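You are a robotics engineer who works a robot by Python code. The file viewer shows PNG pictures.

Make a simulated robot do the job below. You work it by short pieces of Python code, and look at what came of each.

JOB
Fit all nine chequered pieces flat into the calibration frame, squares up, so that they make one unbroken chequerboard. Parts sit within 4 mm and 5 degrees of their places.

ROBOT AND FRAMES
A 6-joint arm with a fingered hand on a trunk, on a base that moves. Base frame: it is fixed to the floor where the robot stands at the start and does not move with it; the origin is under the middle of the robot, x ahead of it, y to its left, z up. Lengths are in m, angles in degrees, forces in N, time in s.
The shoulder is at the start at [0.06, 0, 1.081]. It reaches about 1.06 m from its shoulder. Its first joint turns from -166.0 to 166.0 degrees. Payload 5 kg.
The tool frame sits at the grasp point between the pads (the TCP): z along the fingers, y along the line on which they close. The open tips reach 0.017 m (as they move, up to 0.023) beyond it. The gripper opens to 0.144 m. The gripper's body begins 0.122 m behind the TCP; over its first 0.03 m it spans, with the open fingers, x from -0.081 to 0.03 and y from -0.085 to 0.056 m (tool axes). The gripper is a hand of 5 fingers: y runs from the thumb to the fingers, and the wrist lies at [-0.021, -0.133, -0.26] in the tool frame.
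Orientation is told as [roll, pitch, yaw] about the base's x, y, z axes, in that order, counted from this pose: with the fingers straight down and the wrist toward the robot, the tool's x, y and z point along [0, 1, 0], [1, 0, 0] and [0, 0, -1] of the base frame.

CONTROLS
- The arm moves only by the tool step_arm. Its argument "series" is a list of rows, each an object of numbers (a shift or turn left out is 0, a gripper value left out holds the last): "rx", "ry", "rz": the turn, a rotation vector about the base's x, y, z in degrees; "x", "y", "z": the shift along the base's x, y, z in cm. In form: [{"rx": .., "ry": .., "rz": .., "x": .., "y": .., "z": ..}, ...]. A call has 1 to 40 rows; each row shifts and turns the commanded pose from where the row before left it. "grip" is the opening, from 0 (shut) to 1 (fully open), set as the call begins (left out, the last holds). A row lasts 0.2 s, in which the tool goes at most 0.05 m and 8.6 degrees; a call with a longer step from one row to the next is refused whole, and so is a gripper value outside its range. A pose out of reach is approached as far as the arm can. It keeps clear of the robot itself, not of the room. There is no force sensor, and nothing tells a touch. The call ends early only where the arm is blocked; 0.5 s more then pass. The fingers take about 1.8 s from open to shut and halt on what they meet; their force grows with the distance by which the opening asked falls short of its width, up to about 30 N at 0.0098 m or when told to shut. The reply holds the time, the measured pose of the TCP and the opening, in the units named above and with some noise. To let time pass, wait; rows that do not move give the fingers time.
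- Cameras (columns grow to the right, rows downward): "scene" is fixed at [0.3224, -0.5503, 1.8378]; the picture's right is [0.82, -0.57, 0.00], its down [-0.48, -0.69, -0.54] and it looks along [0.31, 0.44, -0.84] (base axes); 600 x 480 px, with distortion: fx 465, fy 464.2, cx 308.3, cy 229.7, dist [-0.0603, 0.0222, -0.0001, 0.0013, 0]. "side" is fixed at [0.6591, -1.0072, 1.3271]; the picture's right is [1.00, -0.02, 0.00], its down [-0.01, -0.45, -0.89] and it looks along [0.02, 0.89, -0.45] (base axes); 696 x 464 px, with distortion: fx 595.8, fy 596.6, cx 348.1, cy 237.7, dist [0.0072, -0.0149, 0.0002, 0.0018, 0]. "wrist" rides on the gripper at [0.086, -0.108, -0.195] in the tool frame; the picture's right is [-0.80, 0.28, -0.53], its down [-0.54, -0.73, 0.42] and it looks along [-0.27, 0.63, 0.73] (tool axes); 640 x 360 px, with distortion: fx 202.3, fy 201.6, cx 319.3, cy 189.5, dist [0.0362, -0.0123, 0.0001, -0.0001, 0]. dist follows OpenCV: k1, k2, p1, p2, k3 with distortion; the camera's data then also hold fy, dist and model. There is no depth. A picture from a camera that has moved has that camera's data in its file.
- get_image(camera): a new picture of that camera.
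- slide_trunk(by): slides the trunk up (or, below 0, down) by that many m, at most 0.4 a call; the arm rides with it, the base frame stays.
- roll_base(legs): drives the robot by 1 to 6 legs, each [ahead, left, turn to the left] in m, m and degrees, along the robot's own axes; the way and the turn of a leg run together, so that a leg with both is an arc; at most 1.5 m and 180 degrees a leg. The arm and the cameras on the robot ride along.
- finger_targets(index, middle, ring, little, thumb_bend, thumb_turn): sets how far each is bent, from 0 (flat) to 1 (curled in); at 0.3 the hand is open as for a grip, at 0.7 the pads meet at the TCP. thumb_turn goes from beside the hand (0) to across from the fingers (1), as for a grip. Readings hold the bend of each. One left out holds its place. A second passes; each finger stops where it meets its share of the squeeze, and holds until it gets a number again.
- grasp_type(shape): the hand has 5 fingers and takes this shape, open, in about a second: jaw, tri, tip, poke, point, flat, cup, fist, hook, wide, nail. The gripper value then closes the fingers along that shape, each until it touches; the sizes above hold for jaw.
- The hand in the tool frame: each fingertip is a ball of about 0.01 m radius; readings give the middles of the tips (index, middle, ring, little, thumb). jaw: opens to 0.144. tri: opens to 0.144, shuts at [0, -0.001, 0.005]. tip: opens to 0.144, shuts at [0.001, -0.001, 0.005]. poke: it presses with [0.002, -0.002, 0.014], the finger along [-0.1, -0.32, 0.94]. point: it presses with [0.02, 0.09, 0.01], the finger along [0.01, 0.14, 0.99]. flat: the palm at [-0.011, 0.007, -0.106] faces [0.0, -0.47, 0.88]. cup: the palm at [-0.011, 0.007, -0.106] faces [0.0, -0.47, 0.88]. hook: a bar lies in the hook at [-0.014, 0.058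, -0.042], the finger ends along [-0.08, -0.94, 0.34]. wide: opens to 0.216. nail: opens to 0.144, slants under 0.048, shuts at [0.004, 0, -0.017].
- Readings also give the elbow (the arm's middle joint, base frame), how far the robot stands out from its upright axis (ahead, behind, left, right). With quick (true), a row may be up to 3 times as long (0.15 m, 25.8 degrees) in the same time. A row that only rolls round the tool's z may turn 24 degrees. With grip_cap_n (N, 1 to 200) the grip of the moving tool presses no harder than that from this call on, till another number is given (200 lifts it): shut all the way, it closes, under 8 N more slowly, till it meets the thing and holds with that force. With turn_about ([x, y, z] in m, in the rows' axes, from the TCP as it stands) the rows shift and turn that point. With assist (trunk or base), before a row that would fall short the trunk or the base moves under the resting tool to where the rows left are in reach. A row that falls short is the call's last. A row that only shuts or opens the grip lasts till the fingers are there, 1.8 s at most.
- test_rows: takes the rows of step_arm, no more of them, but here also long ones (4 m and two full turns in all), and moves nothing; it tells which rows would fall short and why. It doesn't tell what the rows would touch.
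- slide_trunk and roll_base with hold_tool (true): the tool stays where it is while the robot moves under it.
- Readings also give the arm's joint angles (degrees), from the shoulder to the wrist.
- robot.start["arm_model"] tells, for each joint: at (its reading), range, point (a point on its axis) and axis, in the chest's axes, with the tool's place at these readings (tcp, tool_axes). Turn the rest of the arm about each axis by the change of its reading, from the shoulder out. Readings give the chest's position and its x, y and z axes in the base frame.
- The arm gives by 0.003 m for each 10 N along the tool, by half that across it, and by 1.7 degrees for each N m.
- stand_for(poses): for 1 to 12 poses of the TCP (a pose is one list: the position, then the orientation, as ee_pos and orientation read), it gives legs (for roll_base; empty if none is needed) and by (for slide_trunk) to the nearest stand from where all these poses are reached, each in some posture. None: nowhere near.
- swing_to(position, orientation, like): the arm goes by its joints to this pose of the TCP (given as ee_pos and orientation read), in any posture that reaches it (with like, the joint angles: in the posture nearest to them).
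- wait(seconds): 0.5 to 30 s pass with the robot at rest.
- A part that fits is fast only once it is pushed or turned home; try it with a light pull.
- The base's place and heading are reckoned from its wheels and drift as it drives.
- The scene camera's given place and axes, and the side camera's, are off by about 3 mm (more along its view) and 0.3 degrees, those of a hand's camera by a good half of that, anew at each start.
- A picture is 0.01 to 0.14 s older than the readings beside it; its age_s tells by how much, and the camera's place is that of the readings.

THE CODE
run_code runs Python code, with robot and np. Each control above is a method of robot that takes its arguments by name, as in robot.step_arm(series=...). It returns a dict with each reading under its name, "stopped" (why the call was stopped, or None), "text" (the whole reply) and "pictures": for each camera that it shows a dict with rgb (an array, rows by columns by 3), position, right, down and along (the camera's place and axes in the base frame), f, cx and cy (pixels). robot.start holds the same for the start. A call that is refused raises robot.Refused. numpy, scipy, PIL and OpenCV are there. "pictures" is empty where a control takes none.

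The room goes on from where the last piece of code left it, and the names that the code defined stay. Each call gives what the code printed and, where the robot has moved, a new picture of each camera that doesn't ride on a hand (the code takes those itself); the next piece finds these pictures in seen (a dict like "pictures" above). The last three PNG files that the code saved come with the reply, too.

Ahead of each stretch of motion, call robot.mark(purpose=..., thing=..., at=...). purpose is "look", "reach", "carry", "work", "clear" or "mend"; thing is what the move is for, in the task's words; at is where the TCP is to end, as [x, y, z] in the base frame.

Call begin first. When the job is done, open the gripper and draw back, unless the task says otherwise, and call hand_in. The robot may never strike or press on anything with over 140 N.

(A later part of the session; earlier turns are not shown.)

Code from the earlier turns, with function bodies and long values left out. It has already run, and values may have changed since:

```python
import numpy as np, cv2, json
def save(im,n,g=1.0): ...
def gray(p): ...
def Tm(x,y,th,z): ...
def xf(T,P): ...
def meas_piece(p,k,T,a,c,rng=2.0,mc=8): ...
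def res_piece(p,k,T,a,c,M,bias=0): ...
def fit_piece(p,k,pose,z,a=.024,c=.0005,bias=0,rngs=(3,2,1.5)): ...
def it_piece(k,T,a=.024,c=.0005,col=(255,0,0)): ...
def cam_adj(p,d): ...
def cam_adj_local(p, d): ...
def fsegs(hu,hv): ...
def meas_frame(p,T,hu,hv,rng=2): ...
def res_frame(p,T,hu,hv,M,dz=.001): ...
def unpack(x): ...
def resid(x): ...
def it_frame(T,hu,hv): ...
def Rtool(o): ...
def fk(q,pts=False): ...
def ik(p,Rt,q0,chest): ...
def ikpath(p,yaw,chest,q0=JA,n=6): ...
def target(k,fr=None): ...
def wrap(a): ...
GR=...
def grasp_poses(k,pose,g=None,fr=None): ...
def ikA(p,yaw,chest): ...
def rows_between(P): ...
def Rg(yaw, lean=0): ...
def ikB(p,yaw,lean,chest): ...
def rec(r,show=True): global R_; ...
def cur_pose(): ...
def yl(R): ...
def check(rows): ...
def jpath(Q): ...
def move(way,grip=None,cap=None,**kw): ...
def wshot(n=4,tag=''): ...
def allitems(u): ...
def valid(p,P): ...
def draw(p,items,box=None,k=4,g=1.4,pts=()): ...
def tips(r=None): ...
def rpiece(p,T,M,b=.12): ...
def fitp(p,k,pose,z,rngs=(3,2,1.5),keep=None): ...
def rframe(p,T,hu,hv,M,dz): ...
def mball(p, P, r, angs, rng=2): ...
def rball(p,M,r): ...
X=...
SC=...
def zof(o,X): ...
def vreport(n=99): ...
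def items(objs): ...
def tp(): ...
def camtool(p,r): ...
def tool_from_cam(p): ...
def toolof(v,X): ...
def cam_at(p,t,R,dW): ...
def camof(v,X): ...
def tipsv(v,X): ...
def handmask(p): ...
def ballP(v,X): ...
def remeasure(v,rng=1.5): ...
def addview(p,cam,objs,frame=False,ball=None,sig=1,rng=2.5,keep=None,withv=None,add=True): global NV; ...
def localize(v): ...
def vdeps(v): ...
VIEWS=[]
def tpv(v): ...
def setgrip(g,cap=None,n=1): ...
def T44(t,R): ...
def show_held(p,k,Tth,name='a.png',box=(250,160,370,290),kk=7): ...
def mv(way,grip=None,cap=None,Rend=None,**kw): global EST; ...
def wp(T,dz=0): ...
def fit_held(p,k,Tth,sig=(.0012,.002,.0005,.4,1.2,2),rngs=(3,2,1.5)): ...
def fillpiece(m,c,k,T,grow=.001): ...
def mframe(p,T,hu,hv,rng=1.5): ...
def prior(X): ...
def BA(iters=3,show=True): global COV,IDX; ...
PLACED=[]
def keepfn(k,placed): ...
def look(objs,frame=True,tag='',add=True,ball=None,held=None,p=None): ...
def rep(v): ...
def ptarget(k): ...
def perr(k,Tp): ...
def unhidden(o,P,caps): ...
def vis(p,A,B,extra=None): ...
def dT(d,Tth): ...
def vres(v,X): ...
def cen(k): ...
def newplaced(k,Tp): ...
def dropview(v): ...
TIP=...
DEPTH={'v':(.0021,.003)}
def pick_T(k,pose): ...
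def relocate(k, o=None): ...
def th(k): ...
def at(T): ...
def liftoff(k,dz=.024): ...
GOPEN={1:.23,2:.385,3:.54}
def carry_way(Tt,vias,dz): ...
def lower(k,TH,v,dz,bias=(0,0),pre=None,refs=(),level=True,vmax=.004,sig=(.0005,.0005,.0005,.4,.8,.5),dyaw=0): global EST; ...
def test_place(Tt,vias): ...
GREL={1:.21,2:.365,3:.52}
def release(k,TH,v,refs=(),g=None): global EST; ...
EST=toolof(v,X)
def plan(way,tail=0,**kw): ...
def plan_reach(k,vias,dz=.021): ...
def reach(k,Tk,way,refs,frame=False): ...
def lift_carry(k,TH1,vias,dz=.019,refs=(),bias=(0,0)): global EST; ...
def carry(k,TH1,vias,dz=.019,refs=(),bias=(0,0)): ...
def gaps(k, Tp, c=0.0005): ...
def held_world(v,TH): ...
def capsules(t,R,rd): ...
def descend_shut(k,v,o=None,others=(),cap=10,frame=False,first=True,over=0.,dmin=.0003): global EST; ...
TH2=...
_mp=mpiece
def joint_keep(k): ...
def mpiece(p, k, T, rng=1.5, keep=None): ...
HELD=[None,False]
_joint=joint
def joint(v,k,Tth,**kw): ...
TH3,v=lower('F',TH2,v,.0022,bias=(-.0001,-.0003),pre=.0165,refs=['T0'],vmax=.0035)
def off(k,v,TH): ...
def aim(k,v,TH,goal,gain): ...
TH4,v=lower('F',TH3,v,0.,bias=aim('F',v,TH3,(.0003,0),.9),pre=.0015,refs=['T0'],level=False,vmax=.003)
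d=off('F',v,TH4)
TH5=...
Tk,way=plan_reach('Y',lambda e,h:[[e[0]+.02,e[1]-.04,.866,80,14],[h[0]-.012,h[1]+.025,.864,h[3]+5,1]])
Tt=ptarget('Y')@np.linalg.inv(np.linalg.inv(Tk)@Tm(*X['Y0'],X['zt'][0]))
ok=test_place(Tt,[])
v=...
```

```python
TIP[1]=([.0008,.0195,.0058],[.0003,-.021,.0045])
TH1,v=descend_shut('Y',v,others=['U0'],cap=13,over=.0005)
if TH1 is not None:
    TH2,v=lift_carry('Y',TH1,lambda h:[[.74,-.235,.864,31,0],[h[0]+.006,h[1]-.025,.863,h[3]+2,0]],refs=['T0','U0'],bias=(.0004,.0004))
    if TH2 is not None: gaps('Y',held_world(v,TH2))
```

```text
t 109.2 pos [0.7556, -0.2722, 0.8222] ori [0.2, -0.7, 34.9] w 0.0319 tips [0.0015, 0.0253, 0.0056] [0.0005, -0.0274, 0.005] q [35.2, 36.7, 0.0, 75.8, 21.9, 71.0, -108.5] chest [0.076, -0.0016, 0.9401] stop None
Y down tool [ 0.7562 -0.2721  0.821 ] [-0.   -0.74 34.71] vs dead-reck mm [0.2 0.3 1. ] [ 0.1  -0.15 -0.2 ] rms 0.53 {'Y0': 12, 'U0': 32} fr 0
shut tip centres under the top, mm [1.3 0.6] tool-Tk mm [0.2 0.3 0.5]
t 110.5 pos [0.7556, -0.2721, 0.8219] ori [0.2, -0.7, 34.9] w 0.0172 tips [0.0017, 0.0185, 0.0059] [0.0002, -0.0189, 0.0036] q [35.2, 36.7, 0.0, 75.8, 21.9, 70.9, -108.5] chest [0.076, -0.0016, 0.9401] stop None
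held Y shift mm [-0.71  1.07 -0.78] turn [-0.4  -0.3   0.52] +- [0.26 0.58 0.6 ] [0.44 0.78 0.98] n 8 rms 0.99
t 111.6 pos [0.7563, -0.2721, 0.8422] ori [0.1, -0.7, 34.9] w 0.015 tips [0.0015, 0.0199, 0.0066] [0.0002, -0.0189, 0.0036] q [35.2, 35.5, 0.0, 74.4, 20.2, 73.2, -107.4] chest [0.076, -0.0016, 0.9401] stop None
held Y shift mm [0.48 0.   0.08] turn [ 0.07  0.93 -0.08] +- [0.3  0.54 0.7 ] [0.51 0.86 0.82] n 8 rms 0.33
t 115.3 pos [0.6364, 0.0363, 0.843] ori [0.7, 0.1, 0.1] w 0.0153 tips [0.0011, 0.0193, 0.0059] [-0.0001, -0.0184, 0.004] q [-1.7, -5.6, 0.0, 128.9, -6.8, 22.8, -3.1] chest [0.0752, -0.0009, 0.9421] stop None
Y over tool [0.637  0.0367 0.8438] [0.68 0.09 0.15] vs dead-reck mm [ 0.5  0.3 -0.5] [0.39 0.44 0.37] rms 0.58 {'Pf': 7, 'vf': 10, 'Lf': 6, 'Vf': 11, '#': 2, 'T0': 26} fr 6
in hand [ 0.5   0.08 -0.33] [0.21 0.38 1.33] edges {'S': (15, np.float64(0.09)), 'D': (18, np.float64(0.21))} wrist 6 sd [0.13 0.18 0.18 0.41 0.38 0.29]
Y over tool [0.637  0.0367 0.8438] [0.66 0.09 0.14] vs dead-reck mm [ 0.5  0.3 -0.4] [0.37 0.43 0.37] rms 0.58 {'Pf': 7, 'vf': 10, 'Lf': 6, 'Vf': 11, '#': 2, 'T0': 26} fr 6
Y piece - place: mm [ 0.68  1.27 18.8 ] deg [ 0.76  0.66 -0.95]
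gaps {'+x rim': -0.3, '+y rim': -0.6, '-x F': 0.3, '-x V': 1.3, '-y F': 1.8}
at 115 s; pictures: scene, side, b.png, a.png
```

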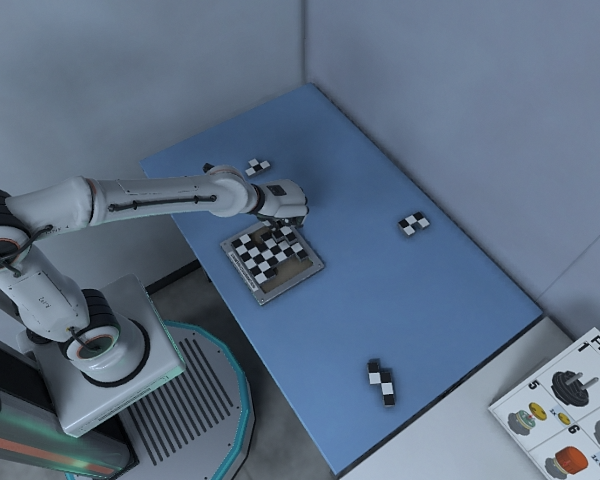

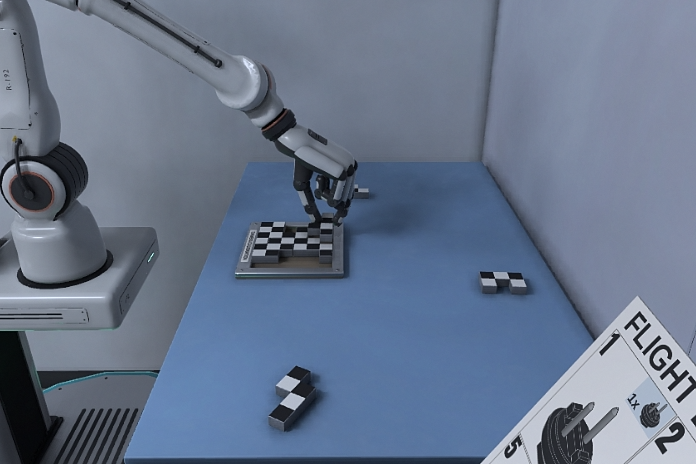

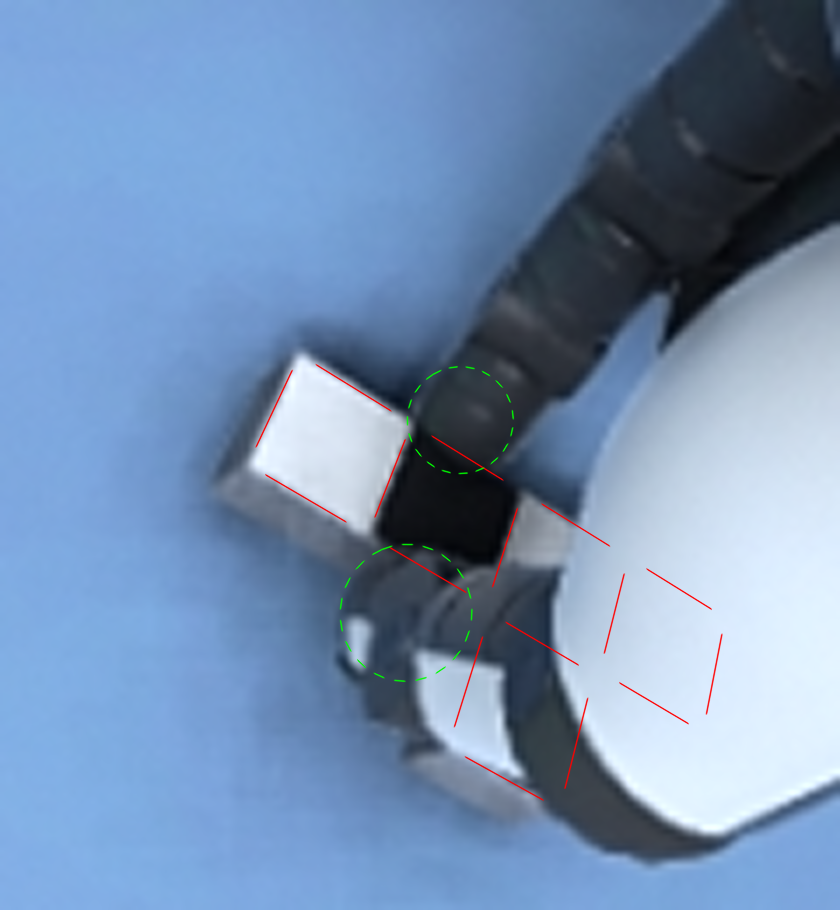

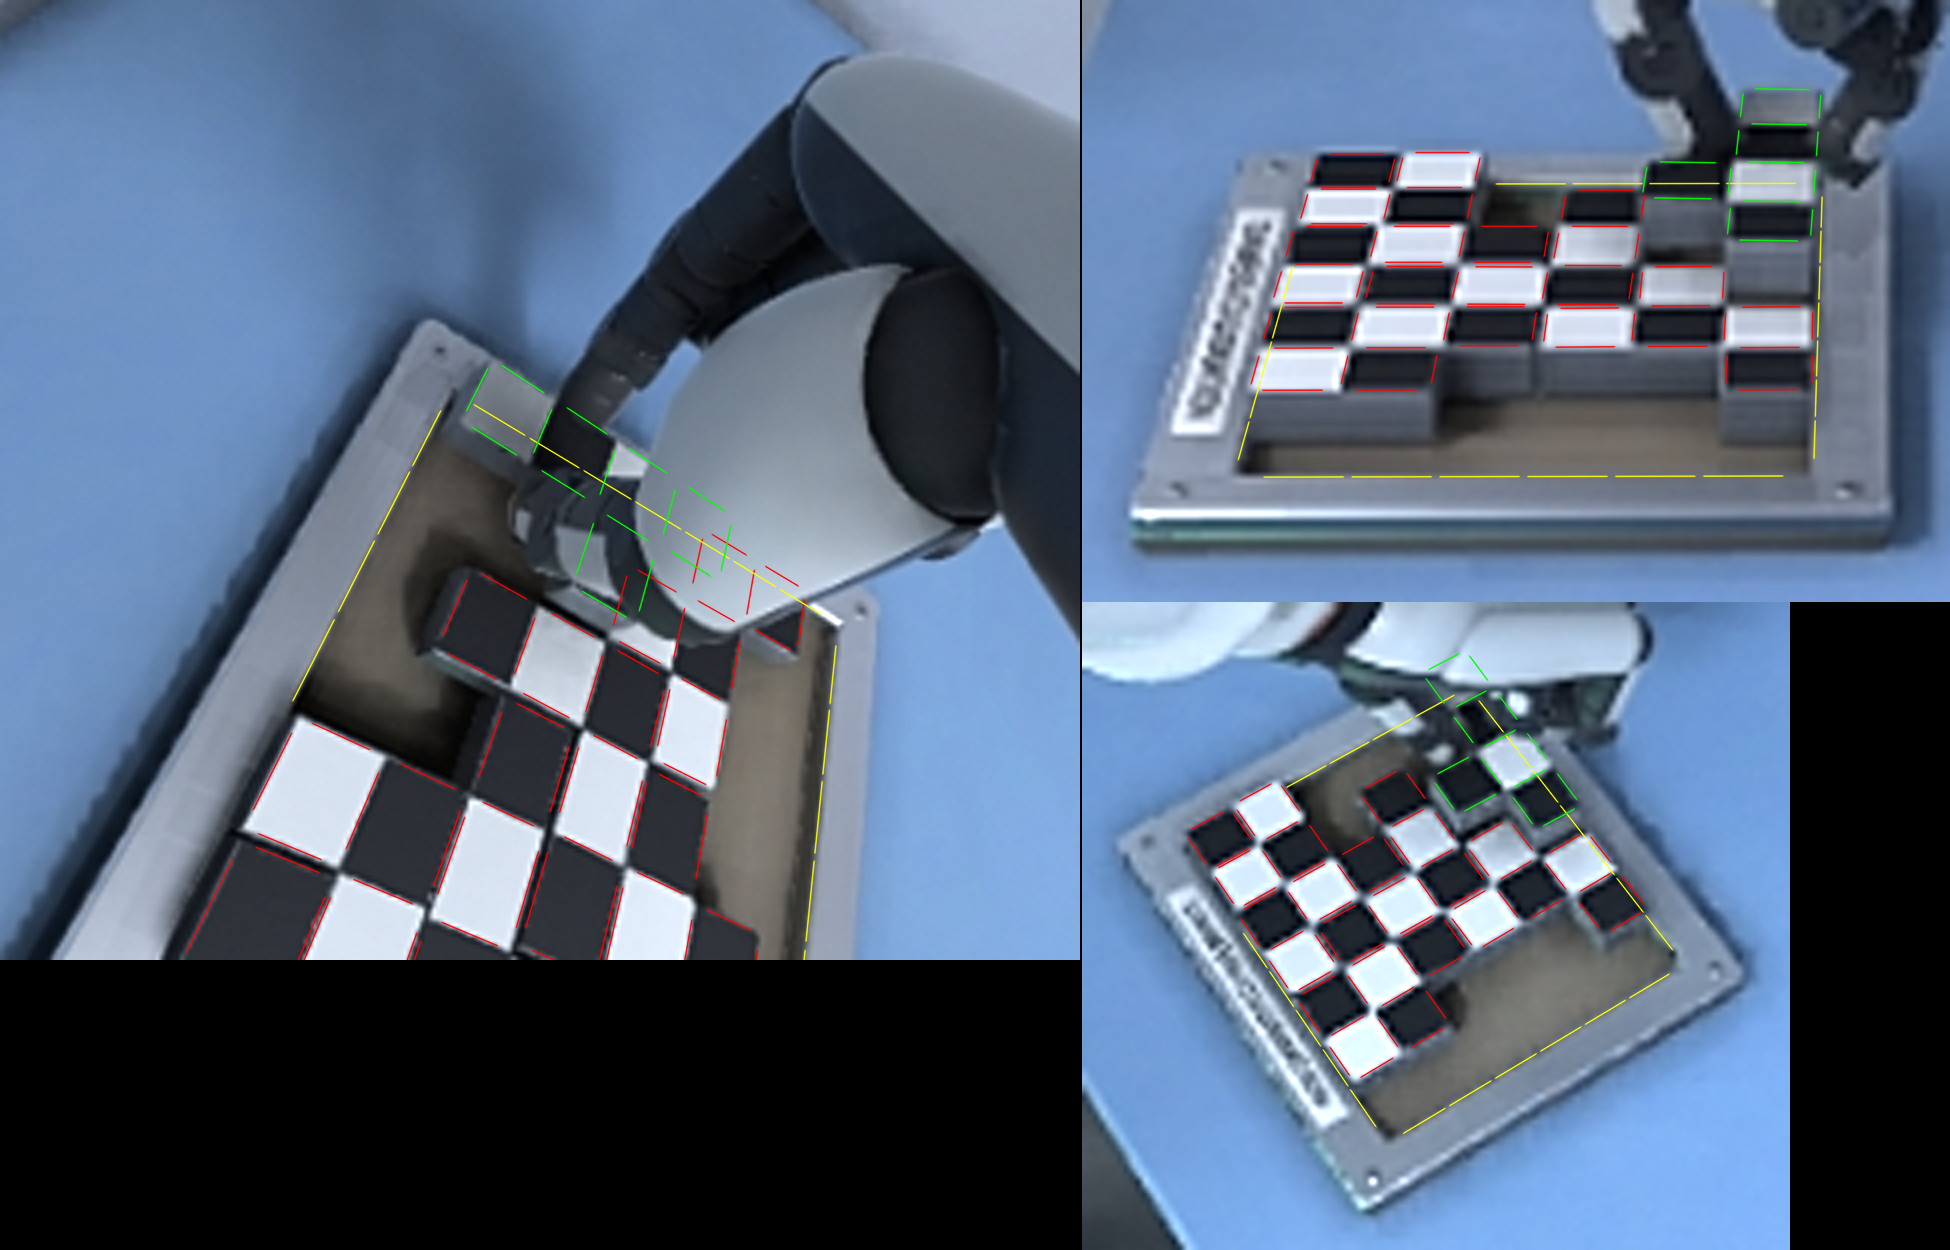

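```python
cD=cam_adj(v['fixed']['D'],X['dD']);ti,tb=tipsv(v,X)
tk=[(np.array([t+[-.016,0,-d]]),np.array([t+[.016,0,-d]]),(255,0,0)) for d in(.010,.0125,.015) for t in(ti,tb)]
save(draw(cD,tk,(295,198,355,238),18,2.0,[(ti,.0094),(tb,.0105)]),'c.png')
TH3,v=lower('Y',TH2,v,.0075,bias=aim('Y',v,TH2,(.0005,.0003),.7),pre=.0162,refs=['T0'],vmax=.003,sig=(.0005,.0005,.0005,.4,.8,.8))
gaps('Y',held_world(v,TH3));print('index centre over rim',tipsv(v,X)[0][2]-X['fr'][3])
```

```text
t 116.9 pos [0.6363, 0.0352, 0.8327] ori [0.0, -0.4, 0.7] w 0.0153 tips [0.0011, 0.0193, 0.0059] [-0.0001, -0.0184, 0.004] q [-2.1, -4.9, 0.0, 130.1, -7.8, 20.1, -1.4] chest [0.0752, -0.0009, 0.9421] stop None
Y low tool [0.6368 0.0363 0.8323] [-0.02 -0.35  0.65] vs dead-reck mm [ 0.1  0.1 -0.1] [-0.15  0.02 -0.35] rms 0.61 {'Pf': 6, 'vf': 10, 'Lf': 5, 'Vf': 10, '#': 2, 'T0': 26} fr 6
in hand [-0.07  0.17  0.32] [ 0.18 -0.6  -0.08] edges {'S': (14, np.float64(0.14)), 'D': (18, np.float64(0.2))} wrist 8 sd [0.12 0.14 0.17 0.42 0.37 0.25]
Y low tool [0.6368 0.0363 0.8323] [-0.03 -0.33  0.65] vs dead-reck mm [ 0.1  0.2 -0.1] [-0.15  0.04 -0.36] rms 0.61 {'Pf': 6, 'vf': 10, 'Lf': 5, 'Vf': 10, '#': 2, 'T0': 26} fr 6
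Y piece - place: mm [0.75 0.71 7.32] deg [-0.52  0.41 -0.38]
gaps {'+x rim': 0.0, '+y rim': 0.4, '-x F': 0.9, '-x V': 1.5, '-y F': 1.0}
index centre over rim 0.015201710089847609
at 117 s; pictures: scene, side, c.png, a.png
```

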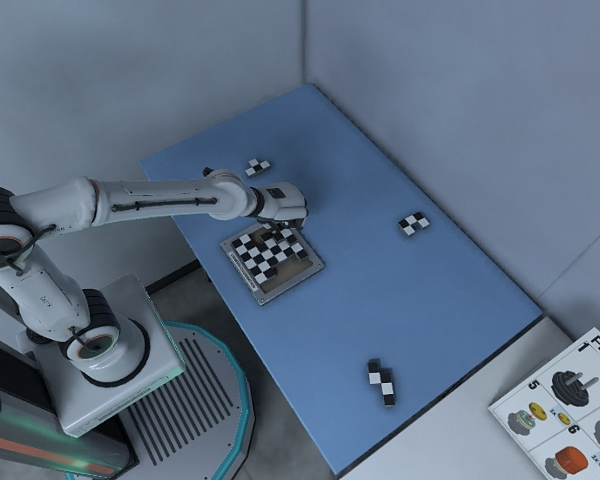

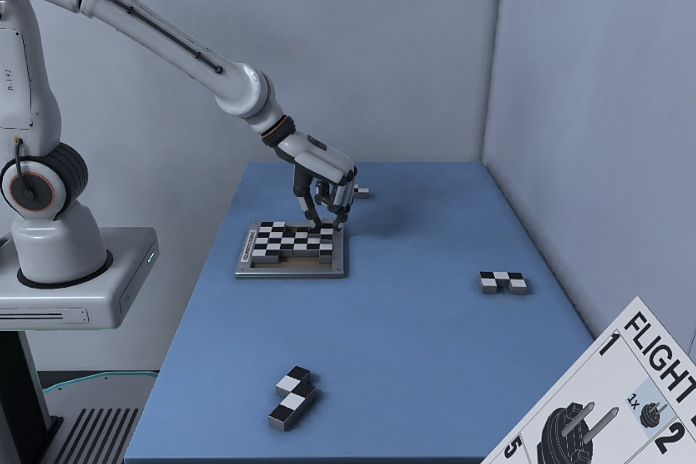

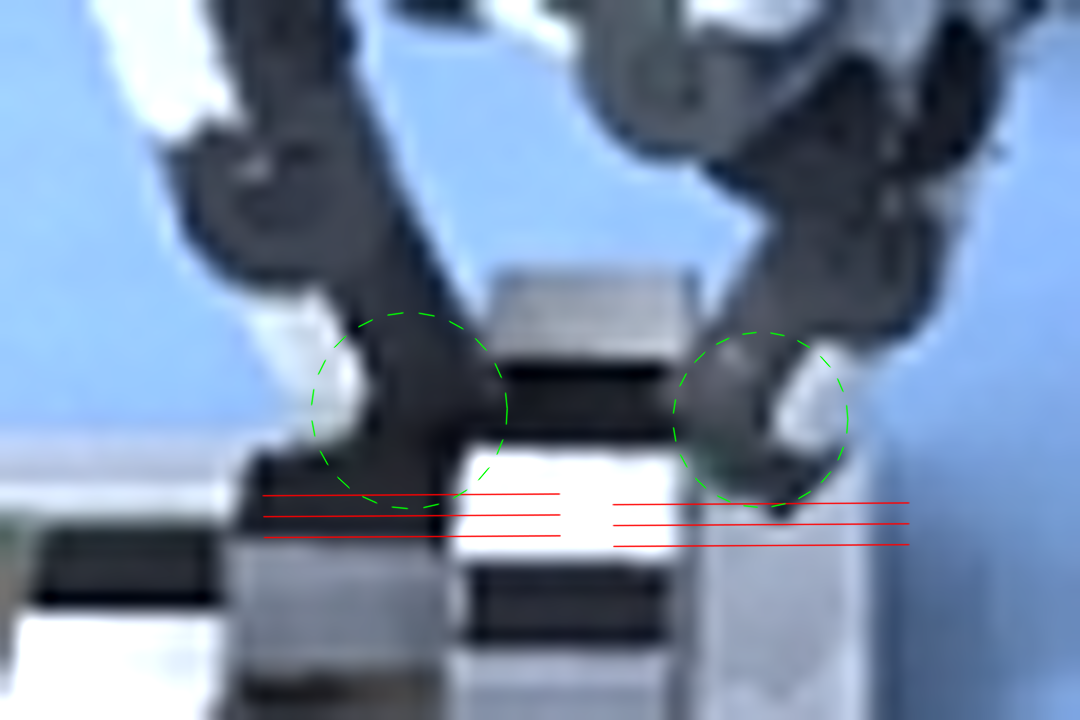

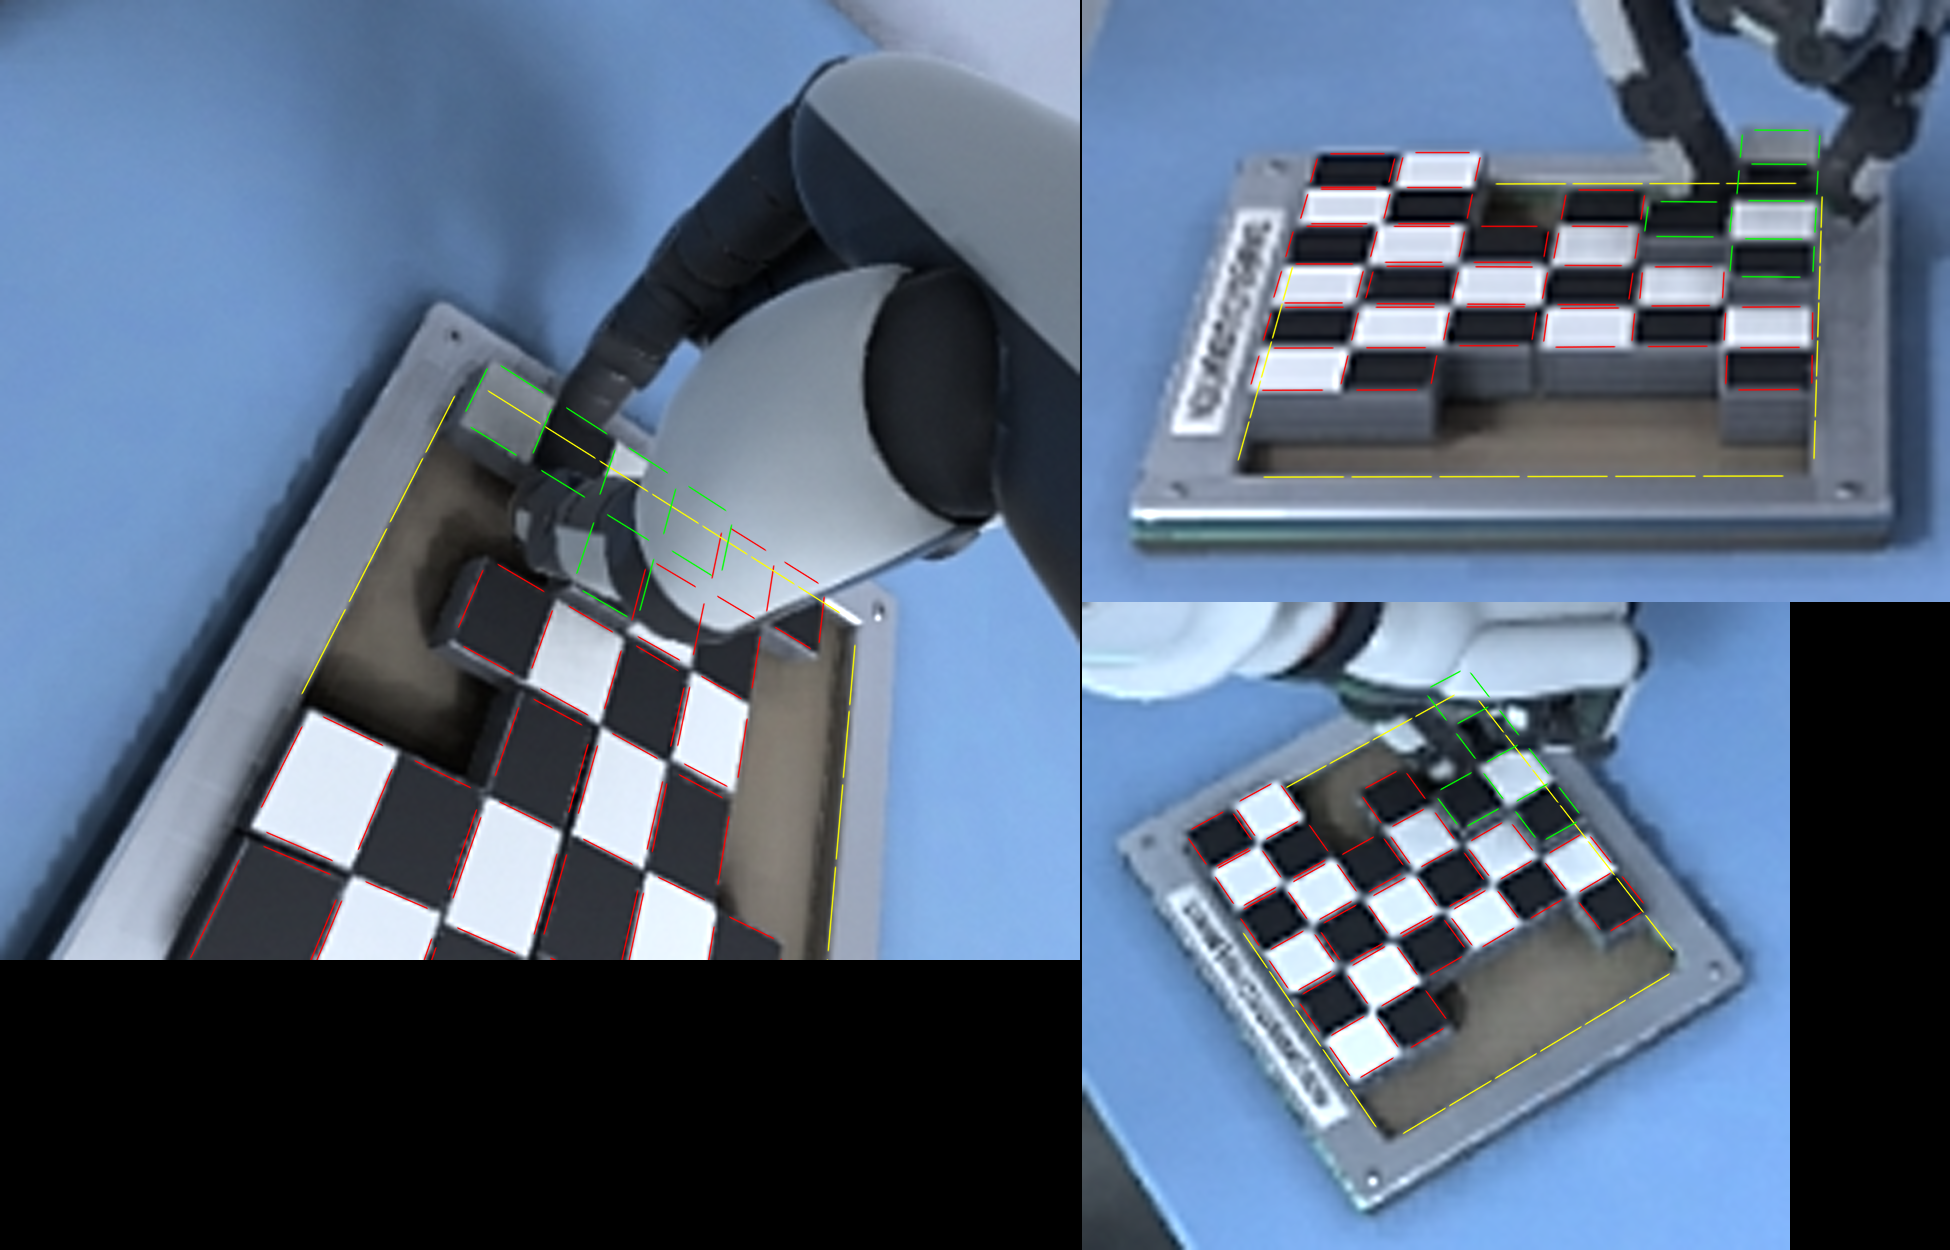

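```python
TH4,v=lower('Y',TH3,v,.0037,bias=aim('Y',v,TH3,(.0001,.0001),.9),pre=.0064,refs=['T0'],vmax=.002,level=False,sig=(.0005,.0005,.0005,.4,.8,.8))
g=gaps('Y',held_world(v,TH4));print('index centre over rim',tipsv(v,X)[0][2]-X['fr'][3])
if min(g['+x rim'],g['+y rim'])>=.4 and off('Y',v,TH4)[2]<.0048:
    TH5,v=release('Y',TH4,v,refs=['T0'],g=.19);gaps('Y',held_world(v,TH5))
```

```text
t 118.3 pos [0.6355, 0.035, 0.829] ori [0.0, -0.5, 1.2] w 0.0154 tips [0.0011, 0.0193, 0.0059] [0.0002, -0.0198, 0.0042] q [-1.8, -4.8, 0.0, 130.4, -6.1, 19.5, -3.3] chest [0.075, -0.0009, 0.9422] stop None
Y low tool [0.6359 0.0356 0.8297] [-0.03 -0.47  1.15] vs dead-reck mm [-0.2 -0.2  0.9] [-0.01 -0.14  0.17] rms 0.56 {'Pf': 7, 'vf': 10, 'Lf': 6, 'Vf': 10, '#': 2, 'T0': 26} fr 6
in hand [-0.12 -0.21 -0.07] [ 0.63  0.1  -0.23] edges {'S': (9, np.float64(0.36)), 'D': (19, np.float64(0.36))} wrist 6 sd [0.15 0.13 0.17 0.35 0.6  0.28]
Y low tool [0.6359 0.0356 0.8297] [-0.03 -0.45  1.15] vs dead-reck mm [-0.2 -0.2  0.9] [-0.   -0.12  0.16] rms 0.56 {'Pf': 7, 'vf': 10, 'Lf': 6, 'Vf': 10, '#': 2, 'T0': 26} fr 6
Y piece - place: mm [-0.14 -0.21  4.73] deg [-0.45  0.91  0.36]
gaps {'+x rim': 1.1, '+y rim': 1.2, '-x F': 0.5, '-x V': 0.5, '-y F': 0.3}
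index centre over rim 0.012571286928631076
t 119.8 pos [0.6351, 0.0346, 0.8287] ori [0.0, -0.5, 1.2] w 0.0314 tips [-0.0003, 0.0277, 0.0056] [-0.0001, -0.0253, 0.004] q [-1.7, -4.8, 0.0, 130.5, -6.1, 19.4, -3.4] chest [0.0749, -0.0009, 0.9422] stop None
Y open tool [0.6357 0.0352 0.8291] [-0.11 -0.49  1.16] vs dead-reck mm [-0.1 -0.3 -0.5] [-0.08 -0.04  0.01] rms 1.21 {'Pf': 7, 'vf': 10, 'Lf': 6, 'Vf': 8, '#': 2, 'T0': 26} fr 5
in hand [ 0.17 -1.51  0.02] [-0.4   0.04 -2.16] edges {'S': (7, np.float64(0.09)), 'D': (17, np.float64(0.25))} wrist 11 sd [0.14 0.12 0.18 0.43 0.83 0.29]
Y open tool [0.6357 0.0352 0.8291] [-0.09 -0.48  1.16] vs dead-reck mm [-0.1 -0.3 -0.6] [-0.06 -0.03  0.01] rms 1.23 {'Pf': 7, 'vf': 10, 'Lf': 6, 'Vf': 8, '#': 2, 'T0': 26} fr 5
Y piece - place: mm [-0.95 -0.03 -0.12] deg [ 0.05 -0.39  2.17]
gaps {'+x rim': 0.2, '+y rim': 0.4, '-x F': 0.8, '-x V': 0.0, '-y F': -0.1}
at 120 s; pictures: scene, side, a.png
```

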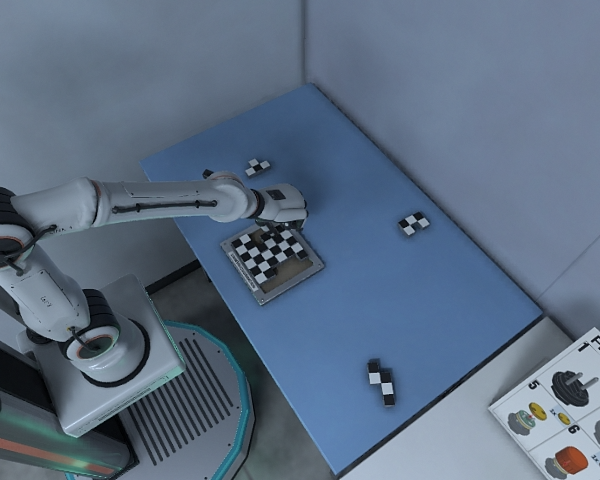

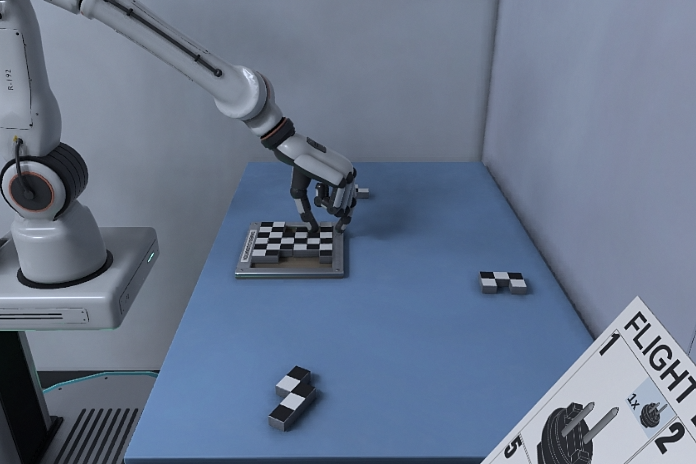

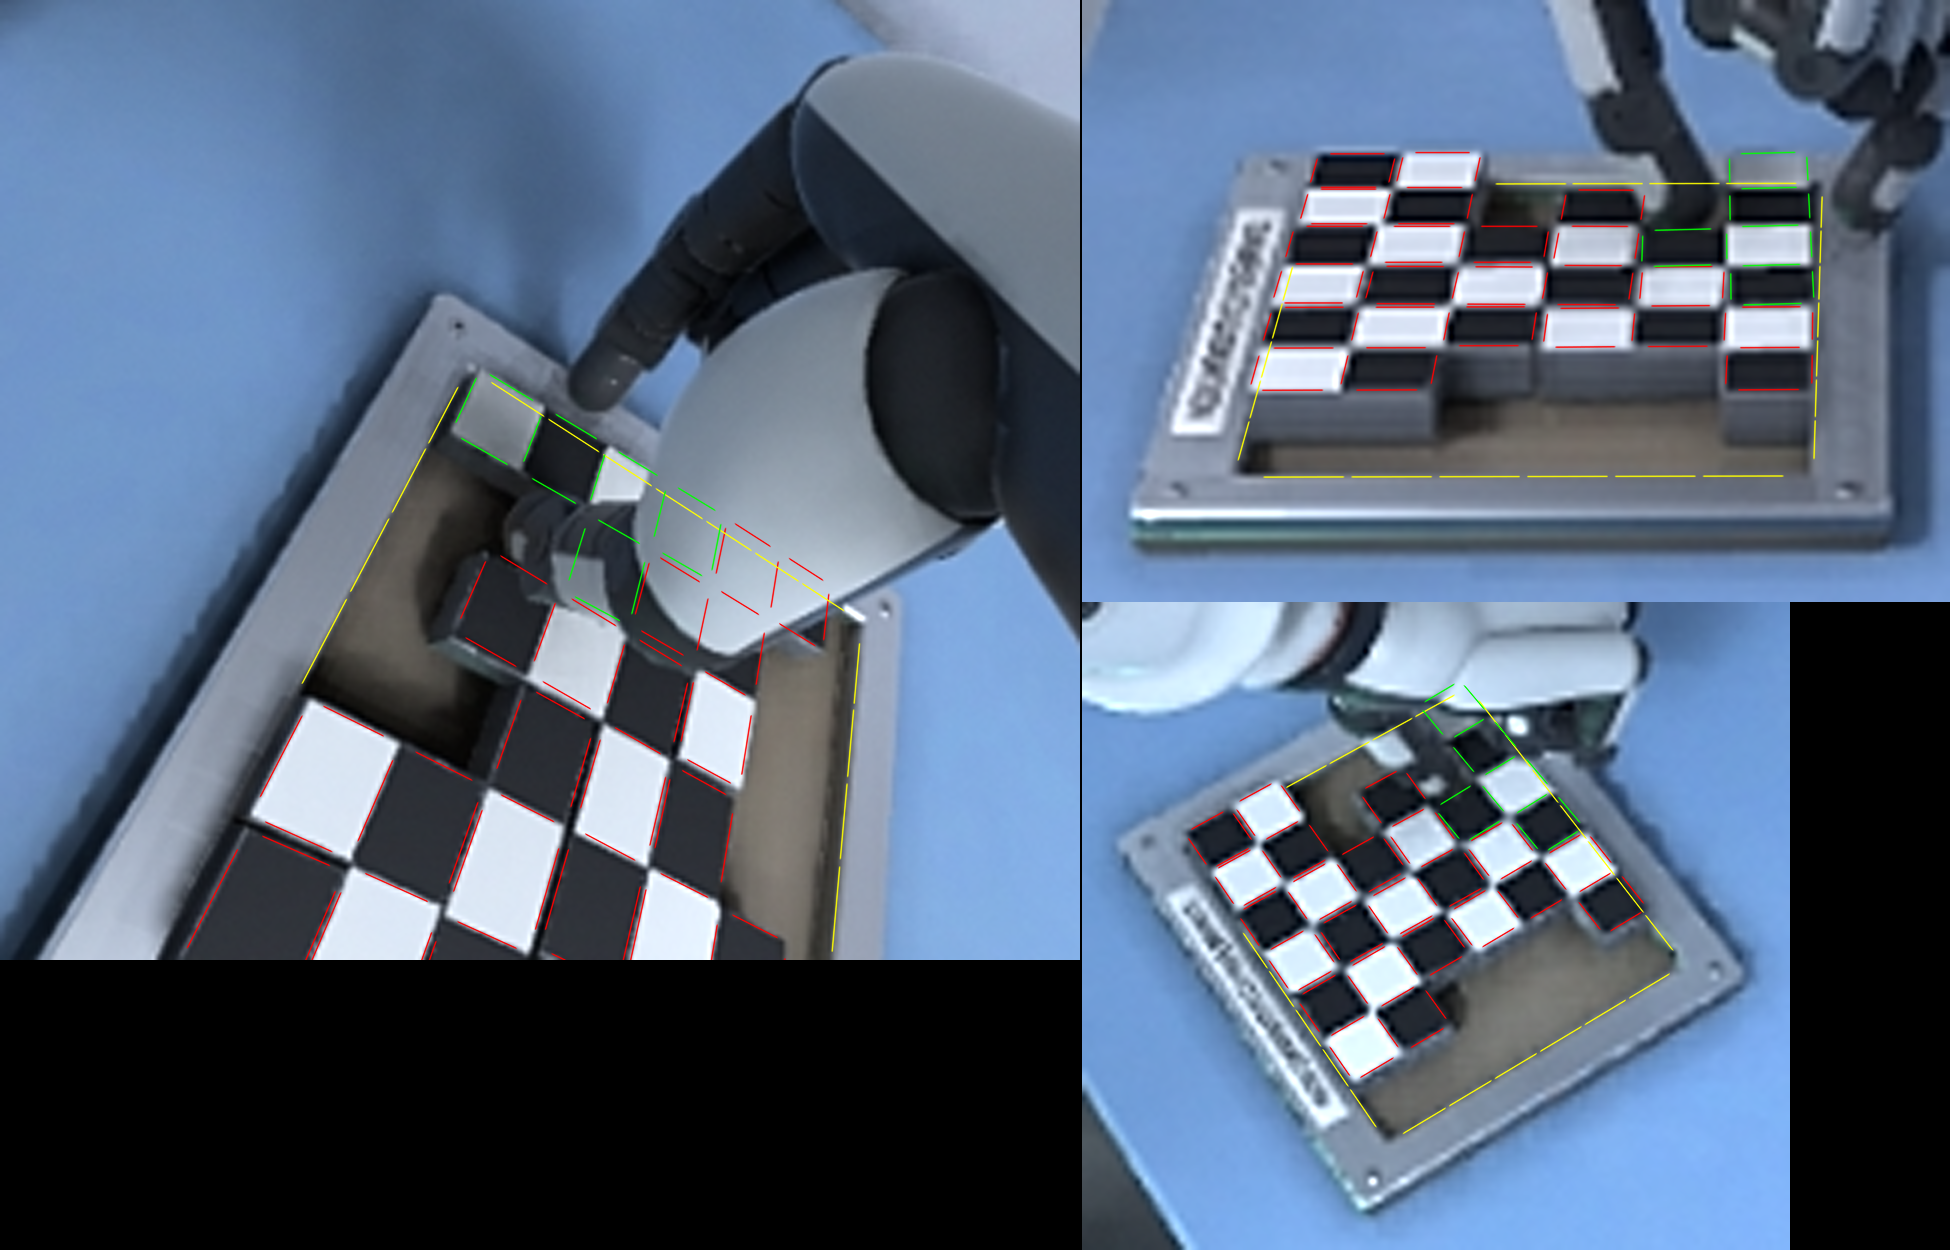

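```python
tb=tipsv(v,X)[1];Tp=held_world(v,TH5);q=xf(np.linalg.inv(Tp),tb);print('thumb in piece frame',q)
hz=tb[2]-X['zb'][0];gap=abs(q[1])-.0115-np.sqrt(.0105**2-hz**2)
need=.0725-xf(np.linalg.inv(Tm(*X['fr']))@Tp,[q[0],.0115,0])[1];print('gap',gap,'need',need,hz)
e=wp(T44(*EST));dx=gap+need+.0007
robot.mark(purpose='work',thing=th('Y'),at=[float(e[0]+dx),float(e[1]),float(e[2])])
r=mv([[e[0]+dx,e[1],e[2]+.0003,e[3],e[4]]],Rend=EST[1],vmax=.002)
p=wshot(3,'Y nudged');v=look([o for o in PLACED if o!='Vf']+['#','T0'],held=('Y',TH5),p=p,add=False)
TH6=joint(v,'Y',np.linalg.inv(T44(*toolof(v,X)))@ptarget('Y'),sig=(.002,.002,.0005,.4,.4,2));EST=toolof(v,X);gaps('Y',held_world(v,TH6))
```

```text
thumb in piece frame [ 0.0239 -0.0243  0.0033]
gap 0.0027905863365924946 need 0.002507988929974378 0.0030845478266698922
t 121.3 pos [0.6419, 0.0343, 0.8282] ori [0.0, -0.2, 1.2] w 0.0297 tips [0.0002, 0.0249, 0.006] [-0.0002, -0.0259, 0.0038] q [-1.7, -3.8, 0.0, 129.6, -6.0, 19.5, -3.5] chest [0.0752, -0.0009, 0.9421] stop None
Y nudged tool [0.641  0.0349 0.8278] [ 0.04 -0.33  1.16] vs dead-reck mm [-0.7 -0.3 -1.6] [ 0.13  0.15 -0.01] rms 0.5 {'Pf': 4, 'vf': 9, 'Lf': 4, 'Ff': 2, 'T0': 26} fr 6
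in hand [-0.15  0.53  0.04] [ 0.07  0.1  -0.52] edges {'S': (8, np.float64(0.08)), 'D': (17, np.float64(0.13))} wrist 11 sd [0.11 0.11 0.15 0.29 0.38 0.21]
Y nudged tool [0.641  0.0349 0.8278] [ 0.05 -0.34  1.16] vs dead-reck mm [-0.7 -0.3 -1.6] [ 0.14  0.15 -0.01] rms 0.5 {'Pf': 4, 'vf': 8, 'Lf': 4, 'Ff': 2, 'T0': 26} fr 6
Y piece - place: mm [ 0.66 -0.23 -0.06] deg [0.1  0.07 0.52]
gaps {'+x rim': -0.1, '+y rim': 1.1, '-x F': 1.6, '-x V': 1.5, '-y F': 0.5}
at 121 s; pictures: scene, side, a.png
```

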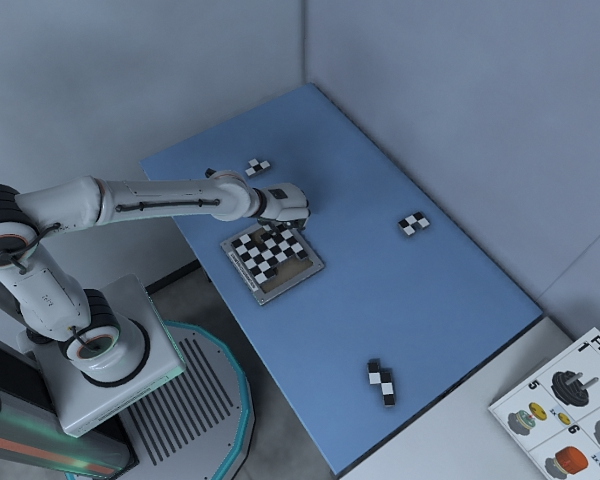

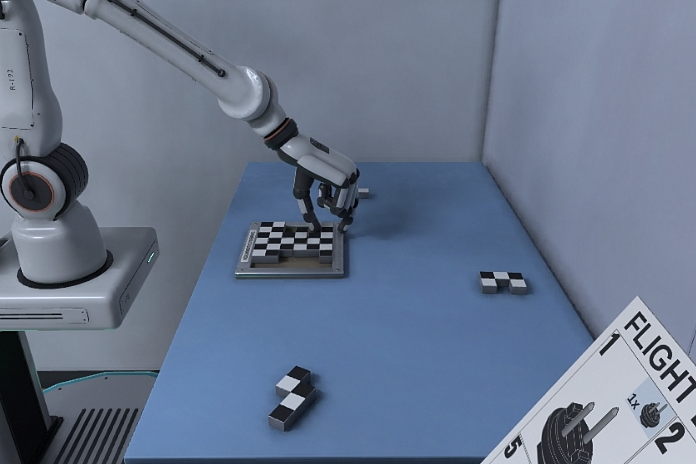

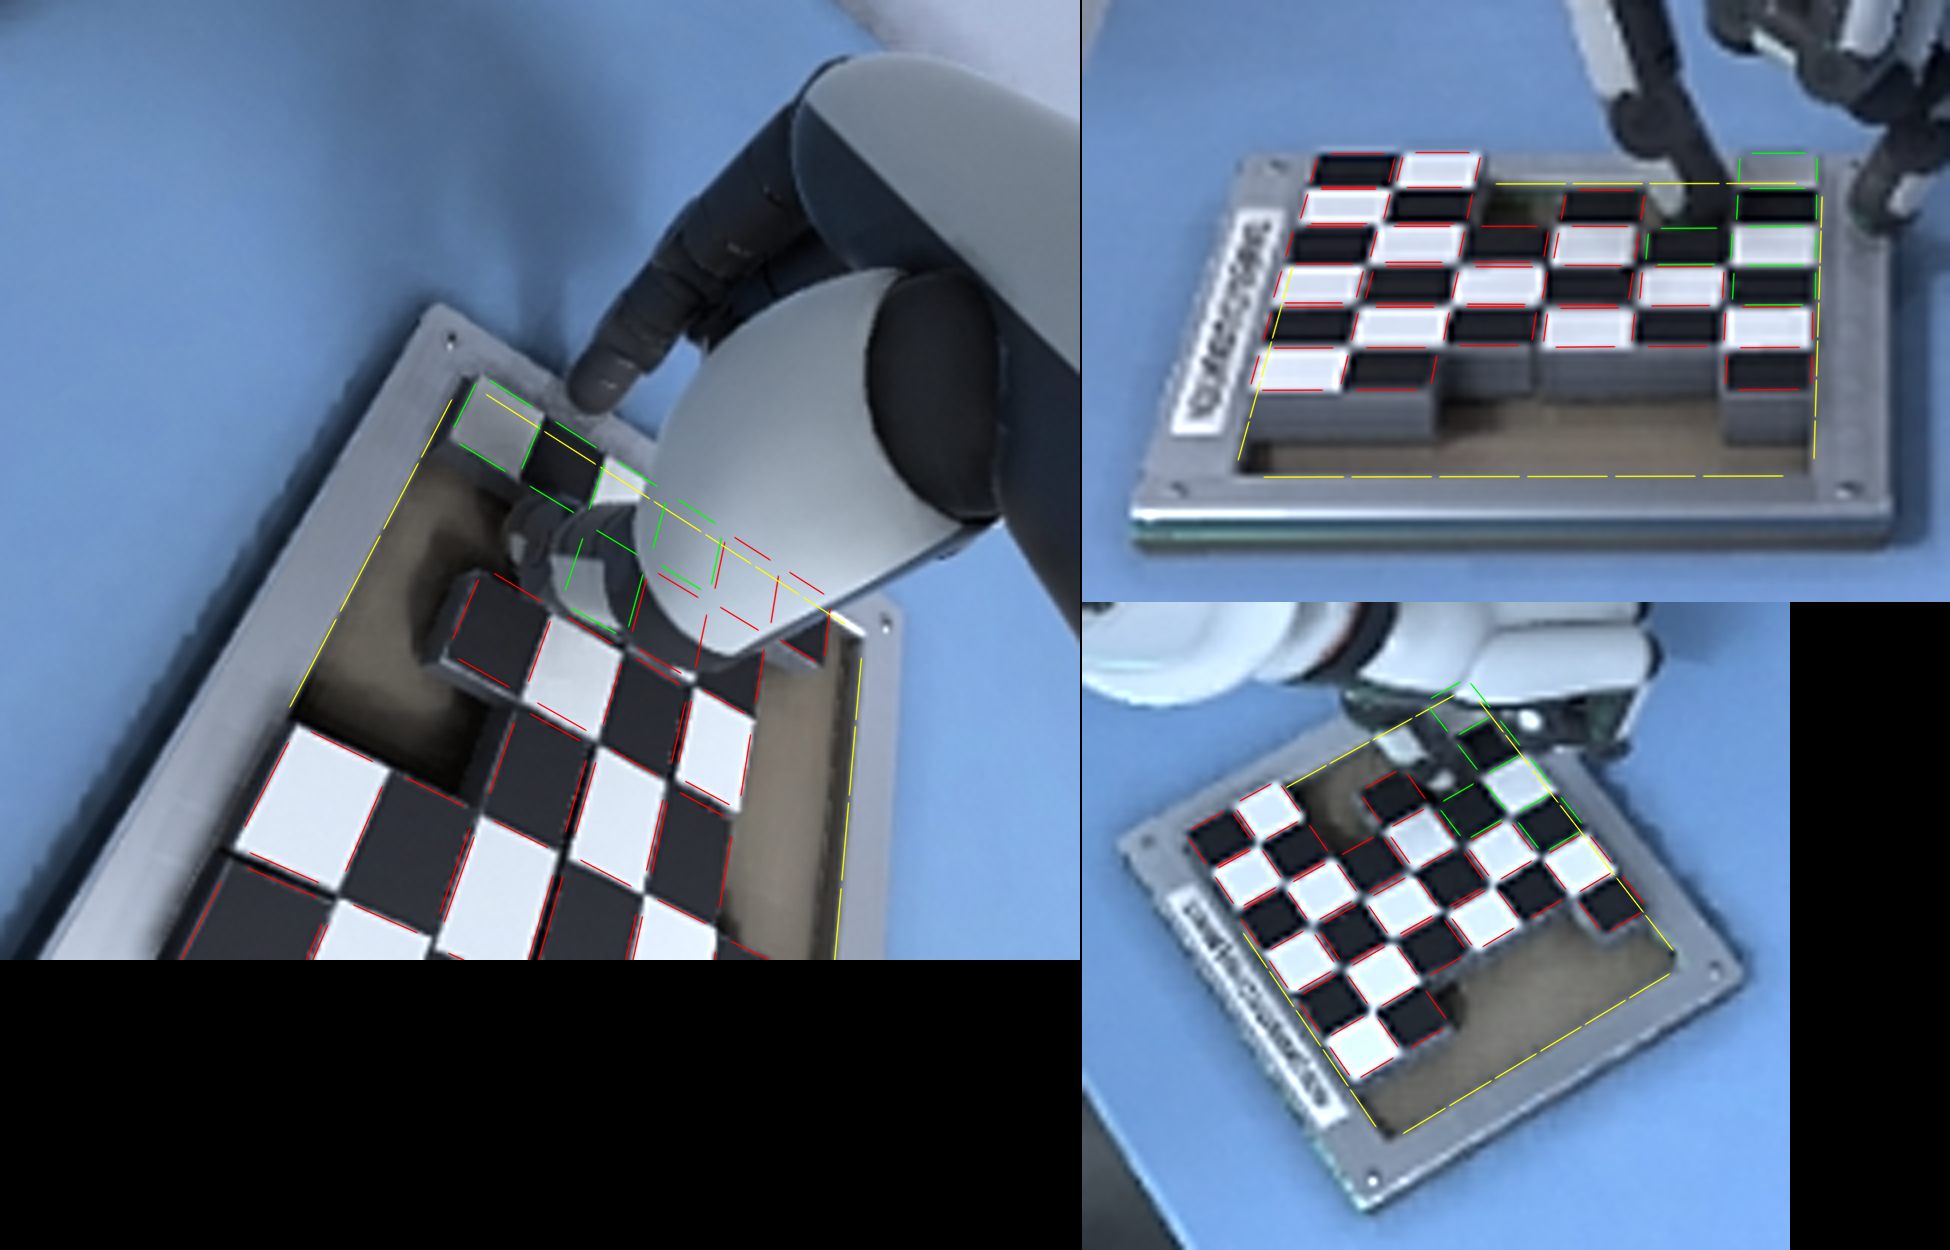

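```python
newplaced('Y',T44(*EST)@TH6);PLACED.append('Yf')
LINKS=[];EP=[0]
def epoch(ks,sig=(.0005,.0005,.5)):
    # placed pieces may have been nudged: old views keep the old poses
    EP[0]+=1
    for k in ks:
        o=k+'f';n=o+str(EP[0]);X[n]=X[o].copy()
        for u in VIEWS:
            if o in u['M']: u['M'][n]=u['M'].pop(o)
            u['objs']=[n if t==o else t for t in u['objs']]
            if o in u['keep']: u['keep'][n]=u['keep'][o]
        for l in LINKS:
            if l[1]==o: l[1]=n
        LINKS.append([n,o,np.array(sig)])
def BA(iters=3,show=True):
    global COV,IDX
    ks=list(X);IDX={};n=0
    for k in ks: IDX[k]=n;n+=len(X[k])
    sc_=np.concatenate([SC.get(k,[.001,.001,.5]) for k in ks])
    terms=[(lambda Z,v=v:vres(v,Z),vdeps(v),True) for v in VIEWS]+[(prior,{'dS','dD','dW','fd','rb','fr','#'},False)]+[(lambda Z,l=l:(Z[l[0]]-Z[l[1]])/l[2],{l[0],l[1]},True) for l in LINKS]
    for it in range(iters):
        H=np.eye(n)*1e-4;g=np.zeros(n);cost=0
        for fn,deps,rob in terms:
            r0=fn(X);J=[];ix=[]
            if not len(r0): continue
            for k in deps:
                for i in range(len(X[k])):
                    Z=dict(X);Z[k]=X[k].copy();Z[k][i]+=sc_[IDX[k]+i]*1e-3;J.append((fn(Z)-r0)/1e-3);ix.append(IDX[k]+i)
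            J=np.array(J).T;wt=1/(1+(r0/2)**2) if rob else np.ones(len(r0))
            H[np.ix_(ix,ix)]+=J.T@(J*wt[:,None]);g[ix]+=J.T@(wt*r0);cost+=(wt*r0**2).sum()
        d=-np.linalg.solve(H,g)*sc_
        for k in ks: X[k]=X[k]+d[IDX[k]:IDX[k]+len(X[k])]
    COV=np.sqrt(np.diag(np.linalg.inv(H)))*sc_
    if show:
        for k in ('dW','zt','zb','fr','fd'): print(k,X[k],'+-',COV[IDX[k]:IDX[k]+len(X[k])])
dropview([u for u in VIEWS if u['p'].get('tag')=='Y open'][0])
epoch('VFL')
liftoff('Y')
vl=look(PLACED+['#','T0'],tag='Y lifted off')
GR['U']=((.4,3),3,0);DEPTH['U']=(.0009,-.0008)
Tk,way=plan_reach('U',lambda e,h:[[e[0]+.04,e[1]-.02,.868,0,0],[h[0]-.03,h[1]+.015,.864,h[3],0]],dz=.019)
v=reach('U',Tk,way,[])
```

```text
t 122.5 pos [0.6417, 0.034, 0.8534] ori [0.0, -0.2, 1.2] w 0.028 tips [-0.0002, 0.0247, 0.006] [-0.0002, -0.0259, 0.0038] q [-1.7, -5.8, 0.0, 127.9, -6.9, 23.8, -4.8] chest [0.0751, -0.0009, 0.9421] stop None
Y lifted off tool [0.6417 0.0352 0.8517] [-0.05 -0.27  1.17] vs dead-reck mm [ 0.7  0.3 -0.1] [-0.1   0.06  0.01] rms 1.16 {'Pf': 6, 'vf': 9, 'Lf': 5, 'Vf': 12, 'Ff': 2, 'Yf': 11, '#': 2, 'T0': 26} fr 4
U scene check [-0.0686  0.0212 -0.0458] 32 0.08
[ 0.9331 -0.1462  0.8408 -4.4843 -0.    ] 13 (True, 'every row is in reach') jmin [ -1.  -4.  60.  -6.  25. -26.   0.] jmax [ 13.  44. 125.  -2.  47.  -6.   0.] max step 10.0
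t 126.2 pos [0.932, -0.1465, 0.842] ori [-0.3, -0.7, -4.3] w 0.0745 tips [0.0003, 0.0494, 0.0062] [0.0, -0.0501, 0.0036] q [13.2, 43.4, 0.0, 61.7, -2.8, 44.1, -25.6] chest [0.0768, -0.0005, 0.9413] stop None
U hover tool [ 0.9339 -0.145   0.8414] [-0.34 -0.61 -4.34] vs dead-reck mm [0.8 1.3 0.6] [-0.37 -0.45  0.14] rms 0.59 {'U0': 26} fr 0
U hover tool [ 0.9339 -0.1451  0.8414] [-0.34 -0.61 -4.33] vs dead-reck mm [0.8 1.1 0.6] [-0.37 -0.45  0.15] rms 0.56 {'U0': 26} fr 0
zt,zb [0.8169] [0.8219] fr [  0.5758  -0.0124 -90.5635   0.8115]
P piece - place: mm [-0.5   0.68  0.  ] deg [0.  0.  0.1]
v piece - place: mm [0.27 0.79 0.  ] deg [ 0.    0.   -0.23]
L piece - place: mm [-0.89  0.86  0.  ] deg [0.   0.   0.08]
V piece - place: mm [-0.71  0.24  0.  ] deg [ 0.    0.   -0.25]
F piece - place: mm [ 0.38 -0.43  0.  ] deg [0.   0.   0.76]
Y piece - place: mm [ 0.8  -0.35  0.  ] deg [0.   0.   0.39]
at 126 s; pictures: scene, side, a.png
```

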